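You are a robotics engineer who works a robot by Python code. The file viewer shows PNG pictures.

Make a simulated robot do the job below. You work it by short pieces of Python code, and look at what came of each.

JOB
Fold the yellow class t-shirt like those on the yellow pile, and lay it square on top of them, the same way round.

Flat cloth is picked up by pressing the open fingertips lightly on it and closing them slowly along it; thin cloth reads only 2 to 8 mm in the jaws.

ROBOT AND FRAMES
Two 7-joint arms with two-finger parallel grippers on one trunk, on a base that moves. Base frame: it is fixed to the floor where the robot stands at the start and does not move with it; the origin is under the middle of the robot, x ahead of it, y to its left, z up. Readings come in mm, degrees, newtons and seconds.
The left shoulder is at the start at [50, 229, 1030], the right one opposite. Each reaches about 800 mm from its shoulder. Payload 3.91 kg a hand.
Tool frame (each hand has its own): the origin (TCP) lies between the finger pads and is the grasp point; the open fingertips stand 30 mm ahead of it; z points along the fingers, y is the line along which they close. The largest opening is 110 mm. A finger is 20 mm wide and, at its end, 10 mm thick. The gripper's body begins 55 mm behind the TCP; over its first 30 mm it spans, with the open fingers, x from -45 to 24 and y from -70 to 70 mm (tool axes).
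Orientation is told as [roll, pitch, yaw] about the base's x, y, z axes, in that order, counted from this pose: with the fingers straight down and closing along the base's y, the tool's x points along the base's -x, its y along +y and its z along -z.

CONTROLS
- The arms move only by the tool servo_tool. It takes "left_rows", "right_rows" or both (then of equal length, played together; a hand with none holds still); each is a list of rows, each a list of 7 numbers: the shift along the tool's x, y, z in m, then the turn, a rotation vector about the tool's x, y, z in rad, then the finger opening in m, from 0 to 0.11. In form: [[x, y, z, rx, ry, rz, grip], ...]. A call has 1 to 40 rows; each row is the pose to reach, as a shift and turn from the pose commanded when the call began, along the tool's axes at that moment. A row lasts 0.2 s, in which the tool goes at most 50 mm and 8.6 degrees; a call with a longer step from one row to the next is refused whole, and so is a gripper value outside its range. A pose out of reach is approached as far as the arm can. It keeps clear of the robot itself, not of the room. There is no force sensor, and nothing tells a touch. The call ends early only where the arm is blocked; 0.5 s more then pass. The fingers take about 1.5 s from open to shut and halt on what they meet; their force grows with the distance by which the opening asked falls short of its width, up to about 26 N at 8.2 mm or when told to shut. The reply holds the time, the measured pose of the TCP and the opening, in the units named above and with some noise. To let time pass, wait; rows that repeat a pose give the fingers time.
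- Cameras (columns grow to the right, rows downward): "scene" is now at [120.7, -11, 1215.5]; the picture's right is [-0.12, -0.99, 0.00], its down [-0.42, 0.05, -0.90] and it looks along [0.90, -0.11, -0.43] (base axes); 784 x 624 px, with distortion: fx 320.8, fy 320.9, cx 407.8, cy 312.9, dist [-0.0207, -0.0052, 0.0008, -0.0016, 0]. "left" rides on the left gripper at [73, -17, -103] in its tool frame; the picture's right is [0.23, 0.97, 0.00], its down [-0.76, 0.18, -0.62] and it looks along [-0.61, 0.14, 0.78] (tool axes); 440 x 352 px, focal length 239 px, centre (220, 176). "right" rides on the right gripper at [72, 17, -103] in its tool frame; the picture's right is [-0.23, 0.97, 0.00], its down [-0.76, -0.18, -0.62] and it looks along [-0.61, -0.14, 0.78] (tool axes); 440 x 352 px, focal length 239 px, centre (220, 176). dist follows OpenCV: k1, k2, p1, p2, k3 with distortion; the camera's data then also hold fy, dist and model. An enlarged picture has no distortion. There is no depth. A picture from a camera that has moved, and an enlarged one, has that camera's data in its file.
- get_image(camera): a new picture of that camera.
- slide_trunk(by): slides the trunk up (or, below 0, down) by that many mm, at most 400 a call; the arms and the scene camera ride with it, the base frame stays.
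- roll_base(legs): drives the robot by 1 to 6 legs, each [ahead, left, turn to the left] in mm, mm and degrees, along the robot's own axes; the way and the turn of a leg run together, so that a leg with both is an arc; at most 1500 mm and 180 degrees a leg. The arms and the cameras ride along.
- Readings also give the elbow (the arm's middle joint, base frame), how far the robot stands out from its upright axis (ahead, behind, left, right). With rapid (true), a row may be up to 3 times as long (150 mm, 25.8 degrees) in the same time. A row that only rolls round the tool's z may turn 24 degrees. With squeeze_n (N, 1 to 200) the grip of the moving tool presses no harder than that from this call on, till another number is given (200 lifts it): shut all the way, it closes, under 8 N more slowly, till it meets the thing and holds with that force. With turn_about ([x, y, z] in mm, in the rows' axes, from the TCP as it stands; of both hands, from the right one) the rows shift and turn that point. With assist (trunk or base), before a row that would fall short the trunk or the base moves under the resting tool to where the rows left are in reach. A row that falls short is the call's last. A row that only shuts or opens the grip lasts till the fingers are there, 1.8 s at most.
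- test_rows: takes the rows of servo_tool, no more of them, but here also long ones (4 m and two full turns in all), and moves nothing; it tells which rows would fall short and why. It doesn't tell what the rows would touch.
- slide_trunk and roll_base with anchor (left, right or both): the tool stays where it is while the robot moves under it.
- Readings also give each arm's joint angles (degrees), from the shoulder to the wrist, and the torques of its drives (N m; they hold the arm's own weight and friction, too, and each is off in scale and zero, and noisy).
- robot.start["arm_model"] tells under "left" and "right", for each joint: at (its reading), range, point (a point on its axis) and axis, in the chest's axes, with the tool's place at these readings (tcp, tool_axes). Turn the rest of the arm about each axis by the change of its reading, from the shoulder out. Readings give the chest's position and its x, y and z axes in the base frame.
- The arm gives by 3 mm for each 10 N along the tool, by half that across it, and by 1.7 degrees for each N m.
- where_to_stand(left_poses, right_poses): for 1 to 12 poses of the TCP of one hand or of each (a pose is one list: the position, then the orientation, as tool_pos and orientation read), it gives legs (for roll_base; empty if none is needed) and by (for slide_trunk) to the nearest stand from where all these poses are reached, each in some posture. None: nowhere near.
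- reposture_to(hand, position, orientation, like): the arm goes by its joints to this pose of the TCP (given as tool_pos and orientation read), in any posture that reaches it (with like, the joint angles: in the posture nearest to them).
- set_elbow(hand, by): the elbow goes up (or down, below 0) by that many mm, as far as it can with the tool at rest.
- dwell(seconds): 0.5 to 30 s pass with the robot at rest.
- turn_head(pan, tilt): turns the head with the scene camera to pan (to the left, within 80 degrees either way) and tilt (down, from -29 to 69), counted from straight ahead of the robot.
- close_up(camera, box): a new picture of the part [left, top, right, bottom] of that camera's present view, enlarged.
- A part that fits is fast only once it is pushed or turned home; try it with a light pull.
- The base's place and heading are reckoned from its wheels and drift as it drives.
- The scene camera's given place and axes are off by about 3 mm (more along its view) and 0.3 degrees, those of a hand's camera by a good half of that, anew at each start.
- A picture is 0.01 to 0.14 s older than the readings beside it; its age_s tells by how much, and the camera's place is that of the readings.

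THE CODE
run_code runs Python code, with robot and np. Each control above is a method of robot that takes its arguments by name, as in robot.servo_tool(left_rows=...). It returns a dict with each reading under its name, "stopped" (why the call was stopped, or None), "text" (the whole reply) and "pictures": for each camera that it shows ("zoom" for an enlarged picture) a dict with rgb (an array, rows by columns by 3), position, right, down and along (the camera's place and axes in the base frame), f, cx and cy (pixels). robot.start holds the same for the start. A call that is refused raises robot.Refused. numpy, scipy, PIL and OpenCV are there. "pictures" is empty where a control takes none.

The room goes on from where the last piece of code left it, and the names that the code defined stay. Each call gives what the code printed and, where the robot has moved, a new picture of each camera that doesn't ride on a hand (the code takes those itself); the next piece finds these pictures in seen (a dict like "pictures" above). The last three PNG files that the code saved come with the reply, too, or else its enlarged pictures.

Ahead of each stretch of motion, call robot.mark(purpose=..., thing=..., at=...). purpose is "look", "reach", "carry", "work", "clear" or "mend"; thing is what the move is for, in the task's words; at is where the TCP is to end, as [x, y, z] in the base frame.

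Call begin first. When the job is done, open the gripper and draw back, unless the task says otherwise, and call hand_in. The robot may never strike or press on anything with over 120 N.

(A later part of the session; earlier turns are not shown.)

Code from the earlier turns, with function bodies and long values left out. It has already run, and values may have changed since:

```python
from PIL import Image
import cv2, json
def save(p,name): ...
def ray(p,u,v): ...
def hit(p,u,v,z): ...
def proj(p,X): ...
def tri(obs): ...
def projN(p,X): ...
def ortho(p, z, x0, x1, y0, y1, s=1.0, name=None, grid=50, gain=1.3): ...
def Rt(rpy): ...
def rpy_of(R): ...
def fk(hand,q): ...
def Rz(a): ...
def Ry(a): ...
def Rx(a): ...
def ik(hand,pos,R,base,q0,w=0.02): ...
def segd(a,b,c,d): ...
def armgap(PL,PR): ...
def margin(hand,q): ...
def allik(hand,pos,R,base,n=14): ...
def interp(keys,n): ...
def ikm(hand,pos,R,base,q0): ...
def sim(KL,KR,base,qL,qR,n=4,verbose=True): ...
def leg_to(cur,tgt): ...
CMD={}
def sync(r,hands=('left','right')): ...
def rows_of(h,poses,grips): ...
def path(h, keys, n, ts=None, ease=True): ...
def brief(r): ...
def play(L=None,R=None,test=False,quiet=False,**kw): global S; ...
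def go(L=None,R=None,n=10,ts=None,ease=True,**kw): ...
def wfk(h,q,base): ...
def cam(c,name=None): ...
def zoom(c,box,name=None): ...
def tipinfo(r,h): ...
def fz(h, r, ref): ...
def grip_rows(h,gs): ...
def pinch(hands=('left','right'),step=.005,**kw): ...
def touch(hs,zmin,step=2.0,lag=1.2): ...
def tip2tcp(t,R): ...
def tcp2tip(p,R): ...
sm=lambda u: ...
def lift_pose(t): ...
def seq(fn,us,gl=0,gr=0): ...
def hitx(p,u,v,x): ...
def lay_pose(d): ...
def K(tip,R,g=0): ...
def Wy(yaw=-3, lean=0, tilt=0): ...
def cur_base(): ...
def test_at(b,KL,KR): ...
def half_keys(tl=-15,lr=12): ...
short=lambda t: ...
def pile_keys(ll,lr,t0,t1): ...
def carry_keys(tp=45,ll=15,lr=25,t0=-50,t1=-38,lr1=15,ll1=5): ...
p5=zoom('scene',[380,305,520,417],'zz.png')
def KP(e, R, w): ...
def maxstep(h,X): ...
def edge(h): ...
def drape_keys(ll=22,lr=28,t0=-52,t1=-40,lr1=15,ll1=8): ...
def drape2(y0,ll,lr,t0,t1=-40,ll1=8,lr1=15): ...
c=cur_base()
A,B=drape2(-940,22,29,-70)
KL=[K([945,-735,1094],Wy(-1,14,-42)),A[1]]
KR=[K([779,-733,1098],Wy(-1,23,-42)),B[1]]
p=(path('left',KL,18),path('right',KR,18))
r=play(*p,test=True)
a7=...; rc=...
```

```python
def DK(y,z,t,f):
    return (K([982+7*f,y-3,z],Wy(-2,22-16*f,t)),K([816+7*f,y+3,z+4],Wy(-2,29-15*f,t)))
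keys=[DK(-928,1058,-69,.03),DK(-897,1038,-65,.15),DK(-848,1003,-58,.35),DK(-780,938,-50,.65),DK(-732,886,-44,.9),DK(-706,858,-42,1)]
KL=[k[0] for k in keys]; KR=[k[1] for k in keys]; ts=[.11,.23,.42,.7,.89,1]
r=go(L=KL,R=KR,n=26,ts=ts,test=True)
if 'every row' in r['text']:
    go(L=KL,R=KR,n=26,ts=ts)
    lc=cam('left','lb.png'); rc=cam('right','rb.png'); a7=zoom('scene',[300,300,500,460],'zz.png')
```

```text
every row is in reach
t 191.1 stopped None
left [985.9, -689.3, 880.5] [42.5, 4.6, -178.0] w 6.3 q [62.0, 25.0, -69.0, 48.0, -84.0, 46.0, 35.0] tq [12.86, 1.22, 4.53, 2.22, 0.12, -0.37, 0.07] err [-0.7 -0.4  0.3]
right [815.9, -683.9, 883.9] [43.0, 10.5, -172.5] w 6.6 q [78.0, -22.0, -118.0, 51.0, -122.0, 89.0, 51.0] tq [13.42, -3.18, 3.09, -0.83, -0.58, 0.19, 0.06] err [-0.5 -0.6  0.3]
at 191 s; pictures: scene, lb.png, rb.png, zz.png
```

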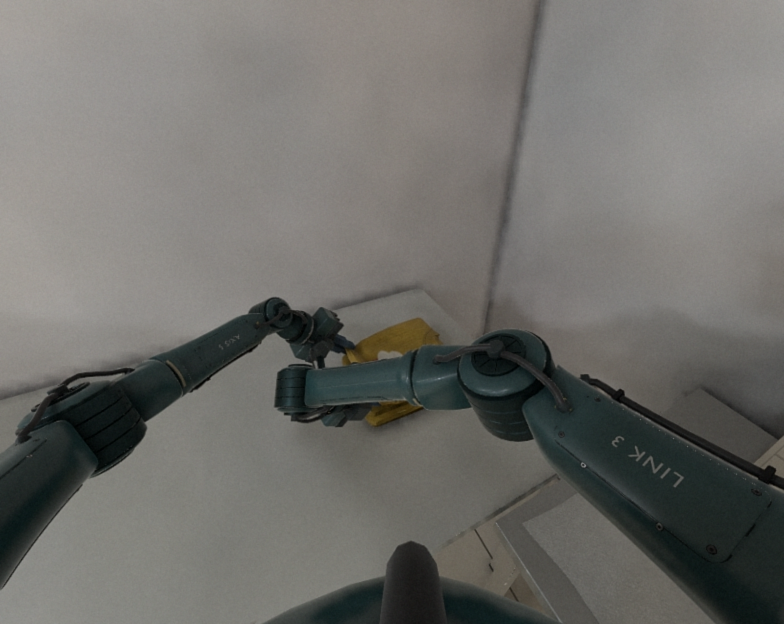

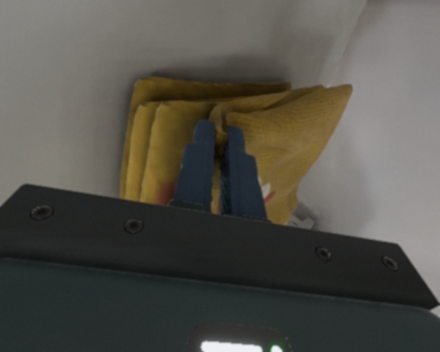

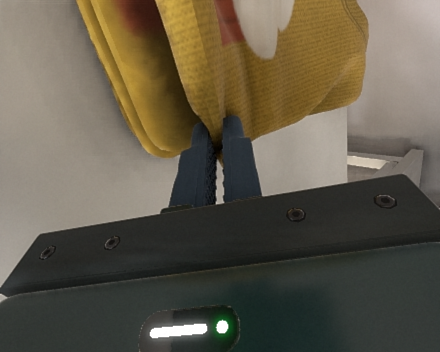

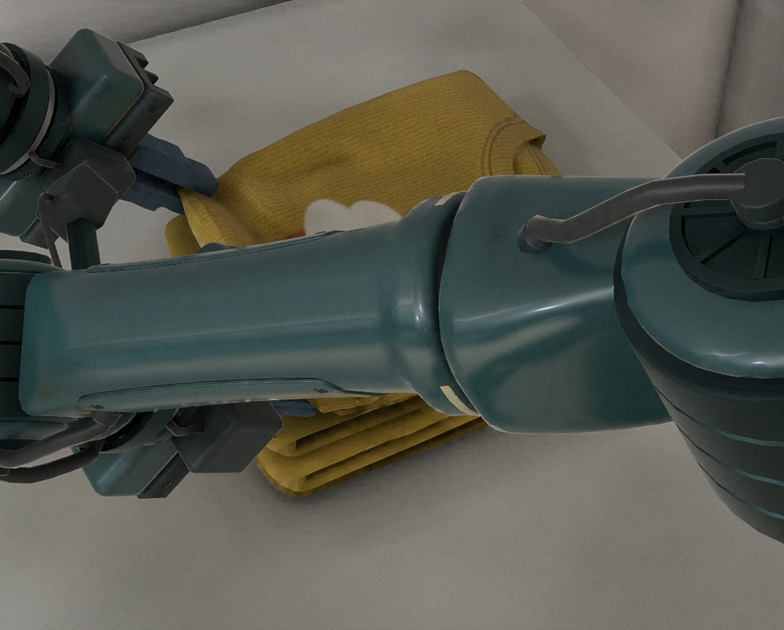

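```python
l7=zoom('left',[110,40,370,248],'lb.png'); r7=zoom('right',[130,0,390,208],'rb.png')
print('far shoulder',tri([(a7,463,70),(lc,352,85)]))
for z in (850,860,870): print(z,'neck far',hit(a7,545,137,z).round(),'sh far',hit(a7,463,70,z).round(),'near sh',hit(rc,360,97,z).round(),'neck near',hit(rc,369,33,z).round())
ortho(a7,860,780,1040,-980,-650,2.4,'o2.png',grid=20);
```

```text
far shoulder (array([1018. , -912.8,  859.8]), [3.7, 3.7])
850 neck far [ 945. -932.  850.] sh far [1034. -923.  850.] near sh [ 787. -924.  850.] neck near [ 851. -947.  850.]
860 neck far [ 935. -925.  860.] sh far [1023. -916.  860.] near sh [ 793. -901.  860.] neck near [ 852. -922.  860.]
870 neck far [ 926. -918.  870.] sh far [1012. -909.  870.] near sh [ 799. -878.  870.] neck near [ 853. -897.  870.]
at 191 s; pictures: lb.png, rb.png, o2.png
```

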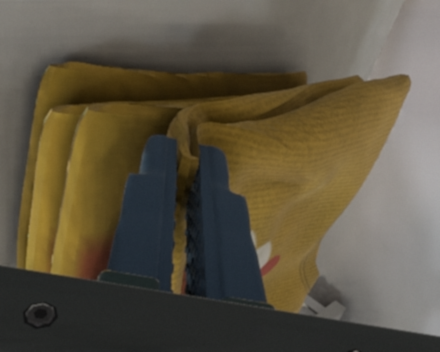

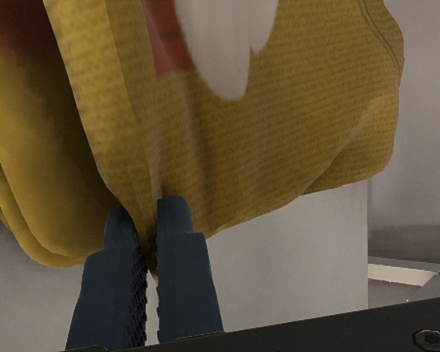

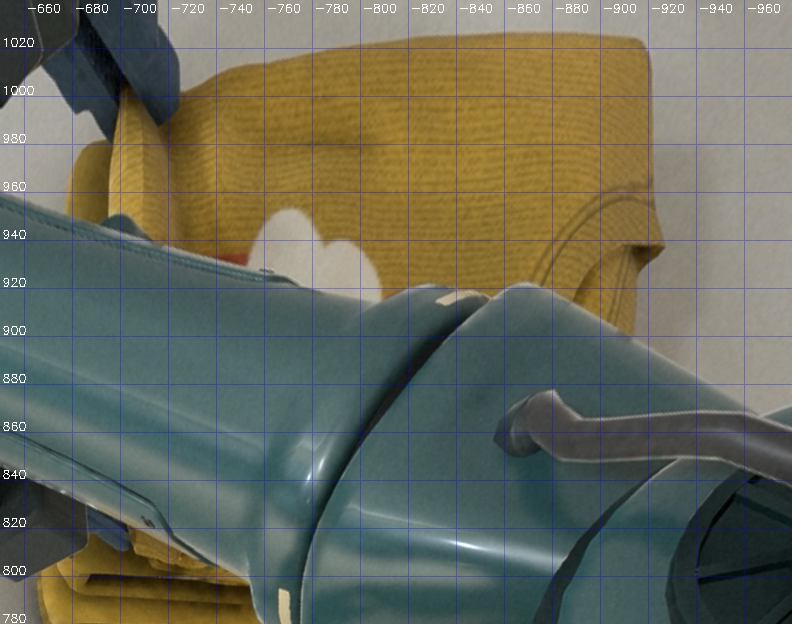

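```python
RLe=Wy(-2,3,-42); RRe=Wy(-2,11,-36)
KL=[K([988,-694,846],RLe)]; KR=[K([822,-688,852],RRe)]
def KPe(e,R,w): return KP(e,R,w)
eL=np.array([988,-692,844.]); eR=np.array([822,-686,850.])
RL_=[KP(eL,RLe,.026),KP(eL+[0,22,2],Wy(-2,3,-36),.03),KP(eL+[-10,45,50],Wy(-2,3,-22),.04)]
RR_=[KP(eR,RRe,.026),KP(eR+[0,22,2],Wy(-2,11,-28),.03),KP(eR+[-25,38,50],Wy(-2,11,-12),.04)]
r=go(L=KL+RL_,R=KR+RR_,n=16,test=True)
if 'every row' in r['text']:
    go(L=KL,R=KR,n=5)
    l7=zoom('left',[110,40,370,248],'lb.png'); r7=zoom('right',[110,0,370,208],'rb.png'); a7=zoom('scene',[300,300,500,460]); ortho(a7,860,780,1040,-980,-650,2.4,'o2.png',grid=20)
```

```text
every row is in reach
t 192.6 stopped None
left [987.1, -676.2, 872.5] [42.9, 2.2, -179.8] w 6.6 q [61.0, 24.0, -67.0, 44.0, -79.0, 50.0, 29.0] tq [9.52, 2.53, 2.77, 0.6, -0.6, 0.51, -0.02] err [-0.  -2.3  4.2]
right [816.3, -672.8, 877.8] [37.3, 8.9, -175.2] w 7.3 q [77.0, -23.0, -114.0, 47.0, -120.0, 87.0, 48.0] tq [9.76, -4.45, 3.37, 0.47, 0.63, -0.58, 0.05] err [-0.6 -2.3  2. ]
at 193 s; pictures: scene, lb.png, rb.png, o2.png
```

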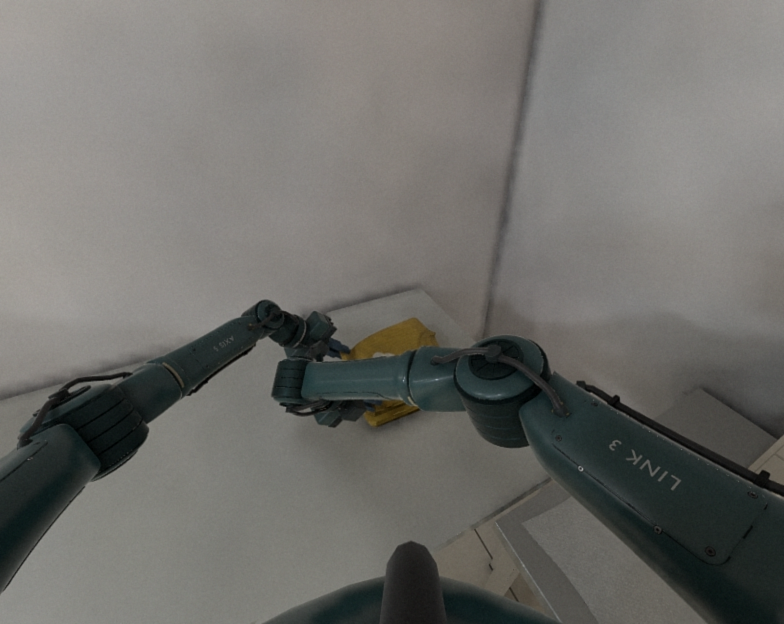

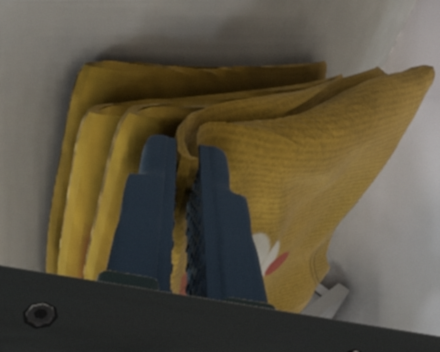

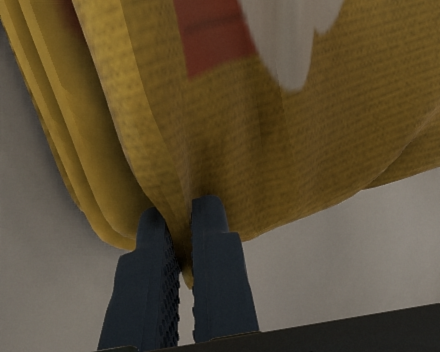

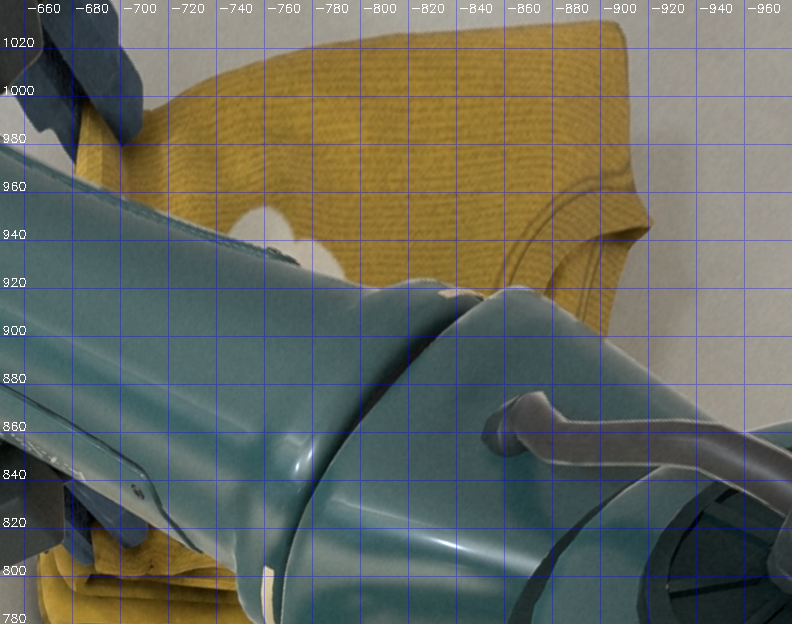

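```python
eL=np.array([988,-692,849.]); eR=np.array([822,-686,853.])
RL_=[KP(eL,RLe,.026),KP(eL+[0,24,0],Wy(-2,3,-36),.03),KP(eL+[-10,48,50],Wy(-2,3,-22),.04)]
RR_=[KP(eR,RRe,.026),KP(eR+[0,24,0],Wy(-2,11,-26),.03),KP(eR+[-25,38,50],Wy(-2,11,-10),.04)]
r=go(L=RL_,R=RR_,n=13,ts=[.35,.7,1],ease=False,test=True)
if 'every row' in r['text']:
    robot.mark(purpose='clear',thing='folded yellow class t-shirt',at=RL_[-1][0].tolist())
    go(L=RL_,R=RR_,n=13,ts=[.35,.7,1],ease=False)
    lc=cam('left','lb.png'); rc=cam('right','rb.png'); a7=zoom('scene',[300,300,500,460],'zz.png')
```

```text
every row is in reach
t 196.1 stopped None
left [975.8, -651.0, 934.3] [22.2, 2.7, 179.3] w 40.6 q [75.0, 28.0, -79.0, 57.0, -92.0, 66.0, 53.0] tq [12.91, 0.96, 5.7, 1.78, 0.1, -0.44, 0.09] err [-0.4  0.3  0. ]
right [790.2, -662.3, 935.8] [10.2, 11.2, 179.9] w 40.2 q [82.0, -2.0, -97.0, 75.0, -111.0, 82.0, 52.0] tq [14.39, -2.0, 5.08, 0.16, -0.4, 0.03, 0.0] err [-0.6  0.1  0.3]
at 196 s; pictures: scene, lb.png, rb.png, zz.png
```

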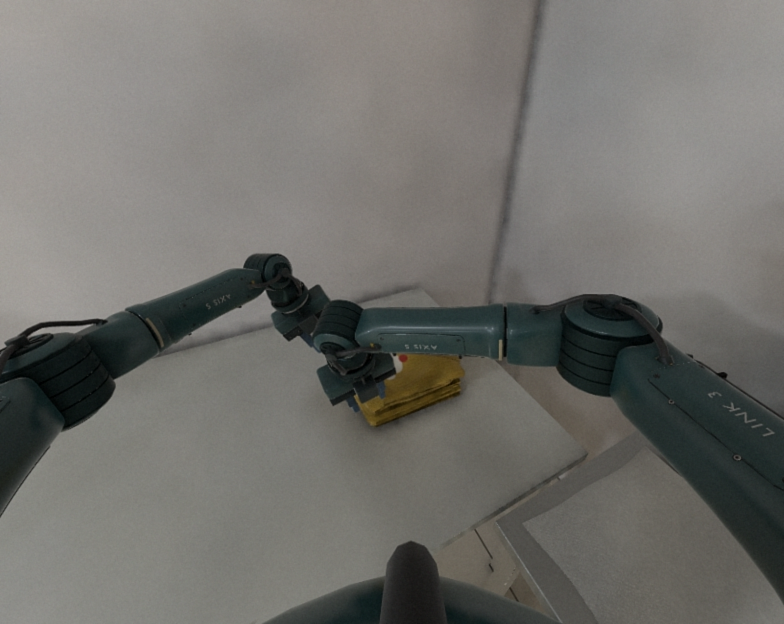

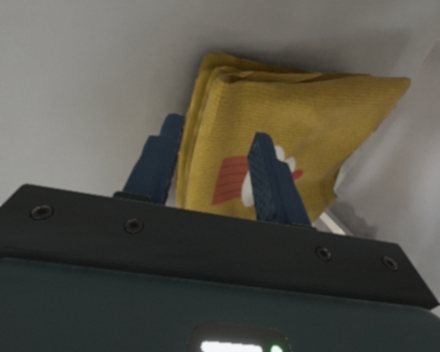

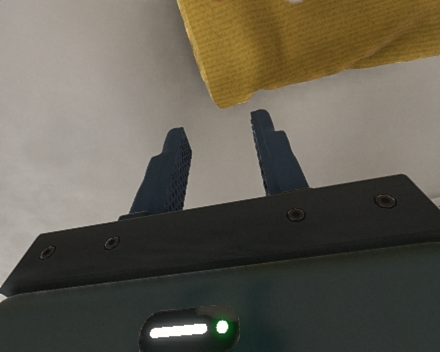

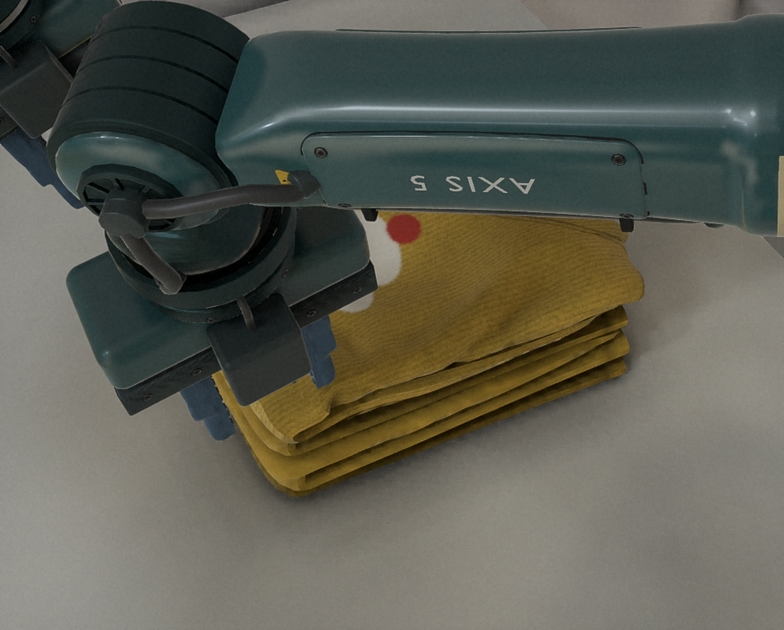

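```python
KL=[K([950,-660,1060],Wy(-2,8,-18),.08)]
KR=[K([700,-700,975],Wy(-10,8,-5),.06),K([590,-830,990],Wy(-25,0,0),.08)]
p=(path('left',KL,14),path('right',KR,14))
r=play(*p,test=True)
if 'every row' in r['text']:
    robot.mark(purpose='clear',thing='folded yellow class t-shirt',at=KR[-1][0].tolist())
    play(*p)
    lc=cam('left'); a8=zoom('scene',[325,305,485,435],'zz.png'); l8=zoom('left',[150,0,400,200],'lb.png')
    ortho(a8,865,760,1060,-960,-640,2.4,'o2.png',grid=20)
```

```text
every row is in reach
t 199.8 stopped None
left [946.2, -651.1, 1088.1] [18.2, 7.4, -179.5] w 83.3 q [90.0, 32.0, -80.0, 72.0, -93.0, 80.0, 68.0] tq [12.52, -0.15, 6.49, 0.58, -0.03, -0.4, 0.04] err [ 0.1 -0.4 -0.2]
right [589.3, -830.1, 1020.4] [0.0, 0.0, 155.0] w 80.1 q [85.0, 47.0, -84.0, 119.0, -92.0, 94.0, 67.0] tq [11.41, -0.88, 5.17, 0.07, -0.08, -0.01, 0.06] err [-0.7 -0.1  0.4]
at 200 s; pictures: scene, zz.png, lb.png, o2.png
```

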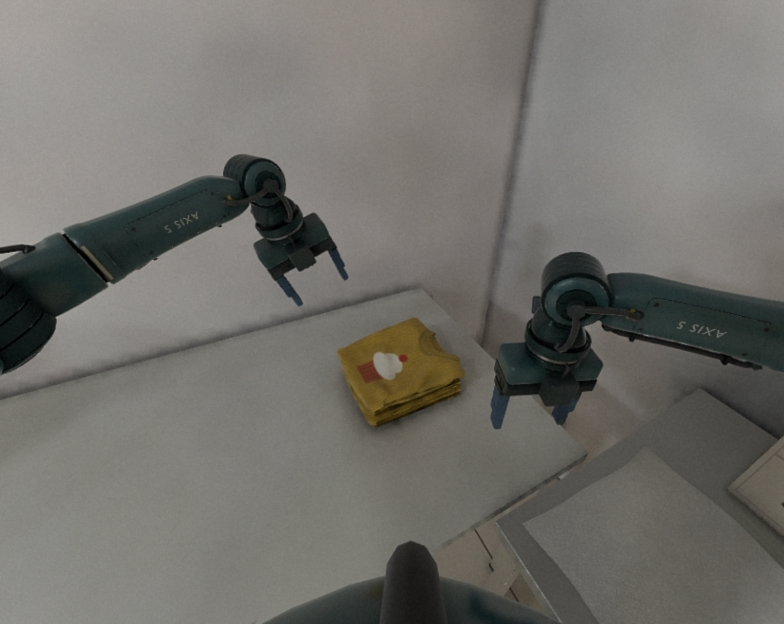

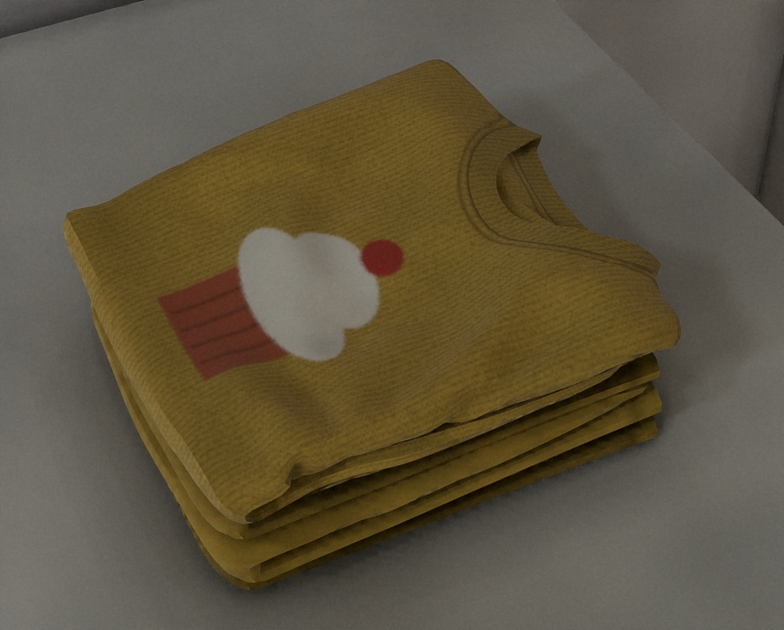

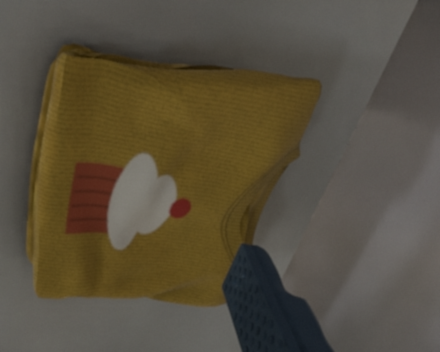

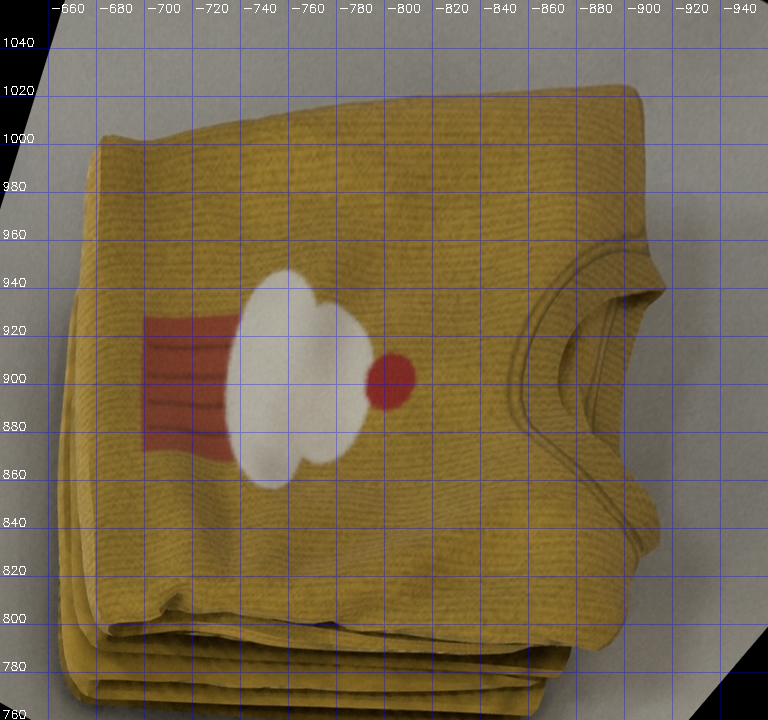

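```python
for nm,u,v in (('far shoulder',(440,60),(320,82)),('far fold',(68,215),(62,54)),('near fold',(243,522),(38,295)),('far neck',(542,135),(299,153)),('cherry',(383,258),(180,208)),('cup far',(159,298),(77,163)),('cup near',(204,380),(66,233))):
    print(nm,tri([(a8,*u),(l8,*v)]))
print('near shoulder',hit(a8,679,340,855).round(),'near neck',hit(a8,659,270,852).round())
print('pile bottom corners now',hit(a8,250,588,784).round(),hit(a8,657,436,784).round(),'before',hit(p5,282,572,784).round(),hit(p5,693,405,784).round())
im=ortho(l8,862,760,1060,-960,-640,2.4,None,grid=20,gain=1.9)
po=np.array([(811,-677),(806,-893),(850,-913),(955,-916),(1000,-895),(997,-684)])
cv2.polylines(im,[np.array([[( -640-y)*2.4,(1060-x)*2.4] for x,y in po]).astype(np.int32)],True,(255,0,0),1)
Image.fromarray(im).save('o1.png')
```

```text
far shoulder (array([1018.8, -900.8,  865.3]), [3.1, 3.1])
far fold (array([ 997.8, -678.8,  867.6]), [3.2, 3.2])
near fold (array([ 803.3, -682.5,  855.7]), [3.3, 3.3])
far neck (array([ 957.9, -928.8,  843.9]), [3.6, 3.6])
cherry (array([ 899.3, -799.8,  864.6]), [2.7, 2.7])
cup far (array([ 927.9, -698.7,  864.1]), [2.0, 2.0])
cup near (array([ 870.5, -696.7,  866.4]), [1.9, 1.9])
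near shoulder [ 798. -899.  855.] near neck [ 840. -920.  852.]
pile bottom corners now [ 822. -693.  784.] [ 802. -899.  784.] before [ 822. -693.  784.] [ 803. -900.  784.]
at 200 s; pictures: o1.png
```

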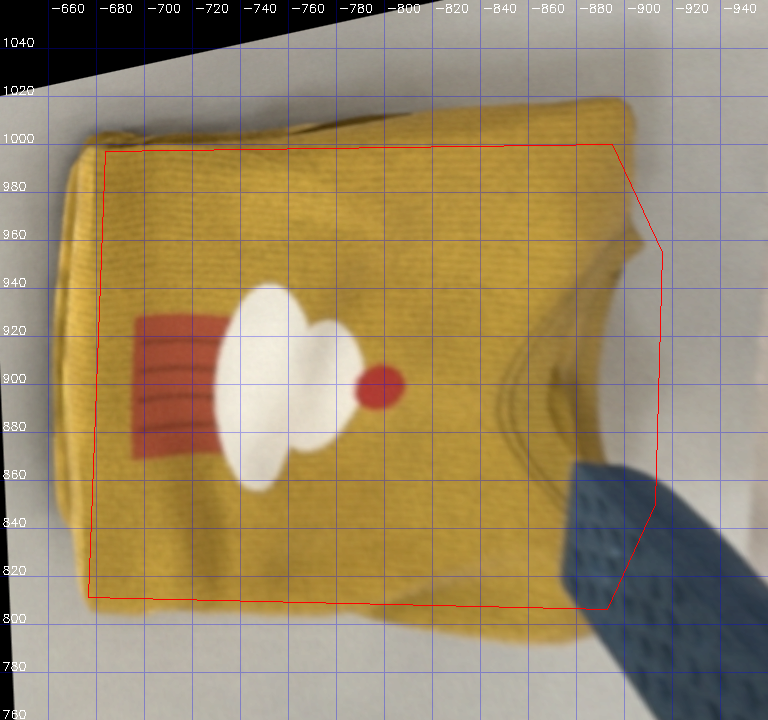

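```python
RT=Wy(-2,-3,0)
KR=[K([720,-868,905],Wy(-8,-2,0),.035),K([764,-872,852],RT,.026),K([806,-872,848],RT,.026)]
r=go(R=KR,n=18,ts=[.42,.68,1],test=True)
if 'every row' in r['text']:
    robot.mark(purpose='work',thing='near shoulder of the folded t-shirt: square it with the pile',at=KR[-1][0].tolist())
    go(R=KR,n=18,ts=[.42,.68,1])
    zoom('left',[150,0,400,200],'lb.png'); zoom('right',[110,0,370,208],'rb.png')
```

```text
every row is in reach
t 203.8 stopped None
left [946.1, -651.1, 1088.3] [18.2, 7.5, -179.5] w 80.5 q [90.0, 32.0, -80.0, 72.0, -93.0, 80.0, 68.0] tq [12.36, 0.25, 6.39, 0.52, -0.04, -0.42, 0.02] err [-0.  -0.4  0. ]
right [807.0, -872.1, 878.3] [-0.2, -3.2, 178.0] w 26.2 q [76.0, 4.0, -89.0, 36.0, -98.0, 81.0, 5.0] tq [17.86, -0.61, 2.96, 0.97, -0.2, -0.08, 0.09] err [-0.6 -0.   0.3]
at 204 s; pictures: scene, lb.png, rb.png
```

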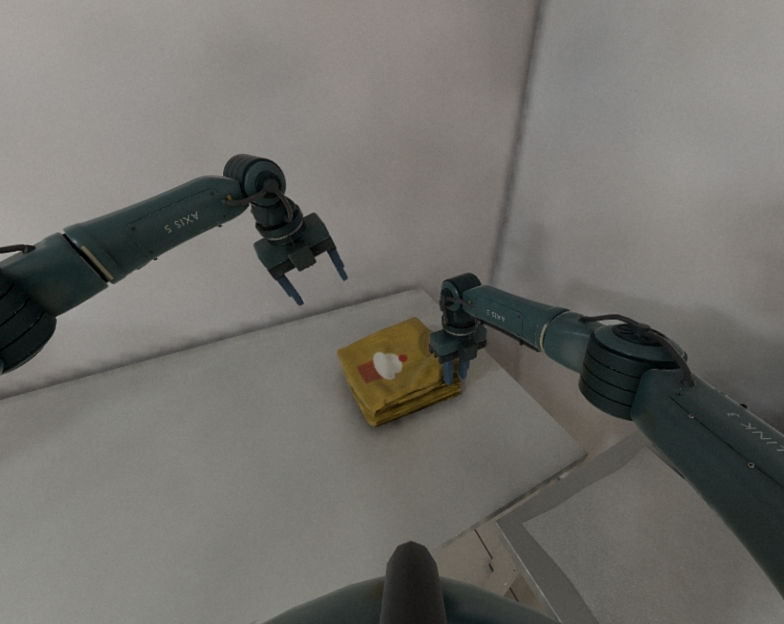

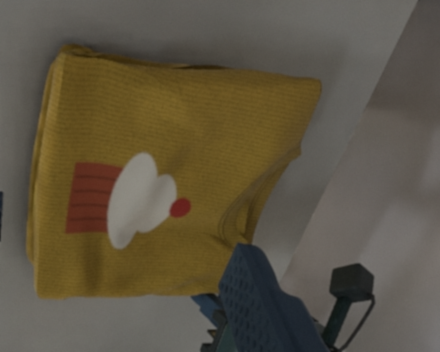

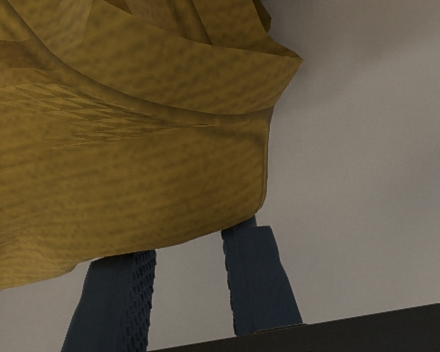

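```python
KR=[K([765,-872,854],RT,.03),K([690,-860,925],Wy(-10,0,0),.07),K([600,-835,990],Wy(-25,0,0),.11)]
KL=[(CMD['left'][0],CMD['left'][1],.11)]
robot.mark(purpose='clear',thing='folded yellow class t-shirt',at=KR[-1][0].tolist())
play(L=path('left',KL,14),R=path('right',KR,14,ts=[.28,.64,1]))
a9=zoom('scene',[325,305,485,435],'zz.png'); l9=zoom('left',[150,0,400,200])
im=ortho(l9,862,760,1060,-960,-640,2.4,None,grid=20,gain=1.9)
cv2.polylines(im,[np.array([[( -640-y)*2.4,(1060-x)*2.4] for x,y in po]).astype(np.int32)],True,(255,0,0),1)
Image.fromarray(im).save('o1.png'); ortho(a9,862,760,1060,-960,-640,2.4,'o2.png',grid=20);
```

```text
t 207.0 stopped None
left [946.3, -651.2, 1088.0] [18.4, 7.3, -179.6] w 108.5 q [90.0, 32.0, -80.0, 72.0, -93.0, 80.0, 68.0] tq [12.54, 0.18, 6.34, 0.65, -0.09, -0.43, 0.07] err [ 0.2 -0.5 -0.3]
right [599.3, -835.3, 1020.7] [0.2, 0.0, 154.9] w 109.9 q [85.0, 46.0, -84.0, 116.0, -92.0, 94.0, 66.0] tq [11.43, -0.95, 5.34, -0.34, 0.0, 0.07, -0.07] err [-0.7 -0.3  0.7]
at 207 s; pictures: scene, zz.png, o1.png, o2.png
```

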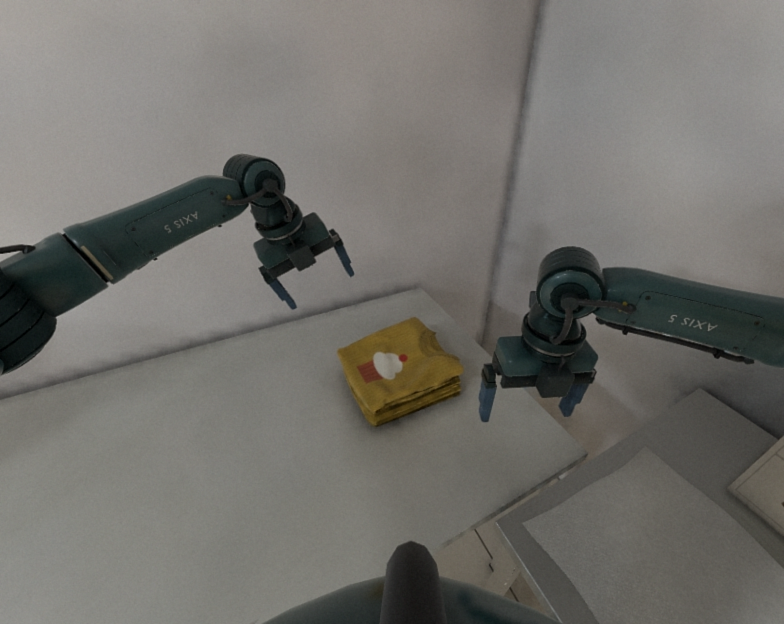

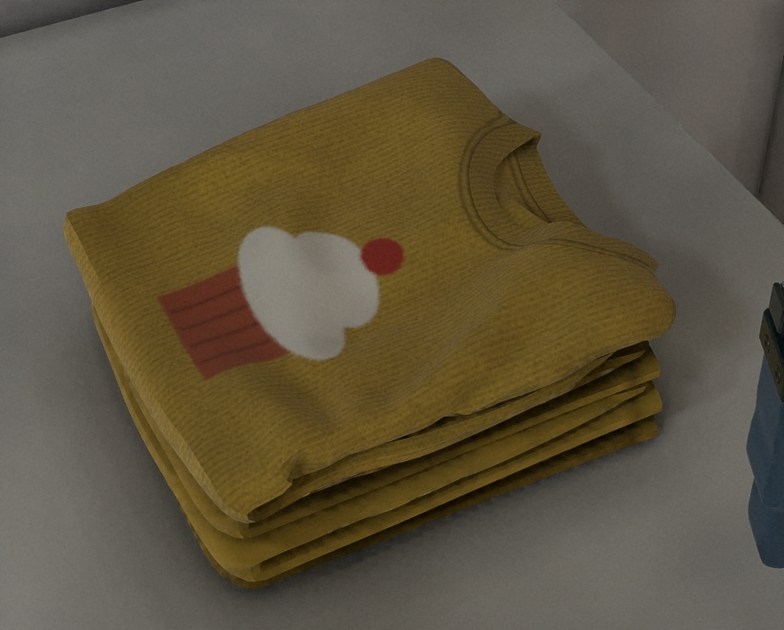

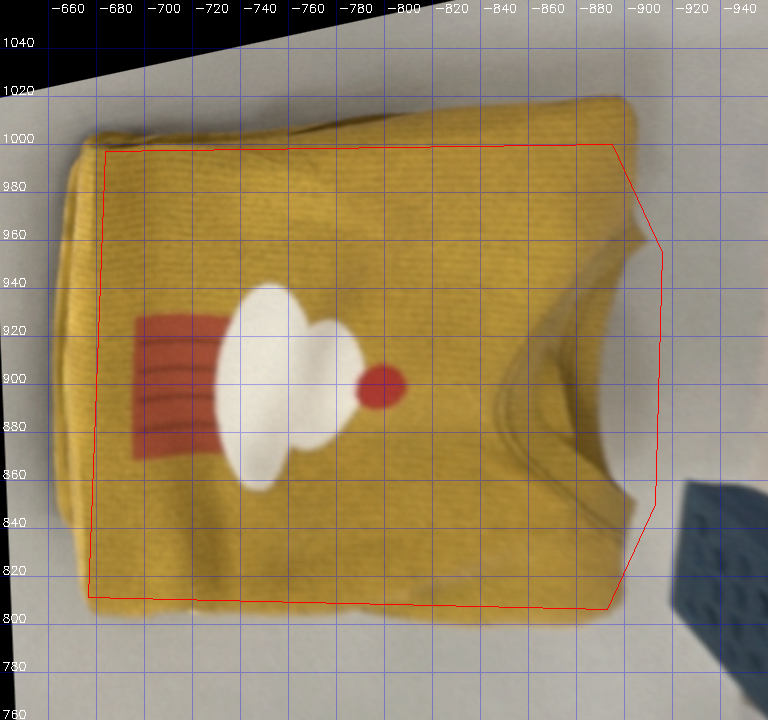

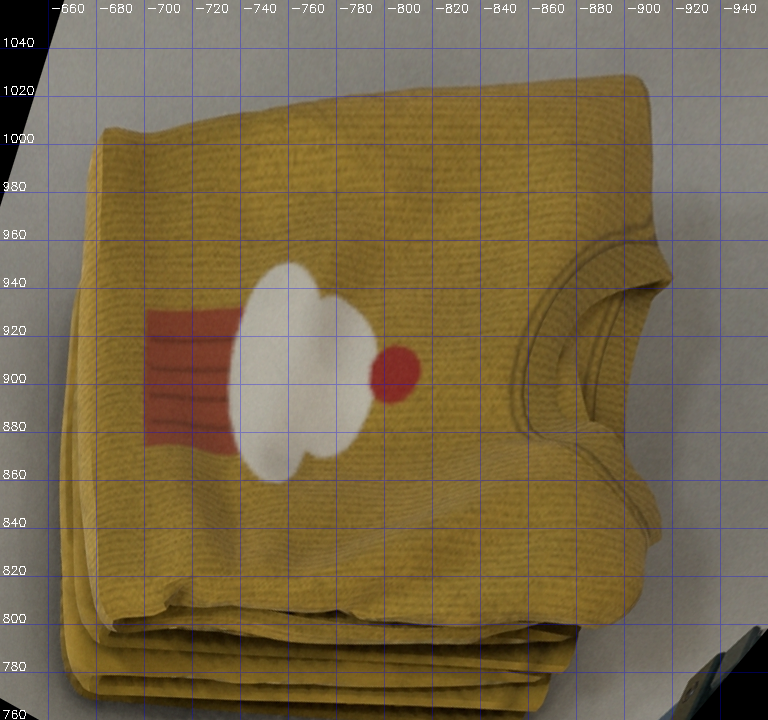

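Request:
hand_in()

```text
Handed in.
```

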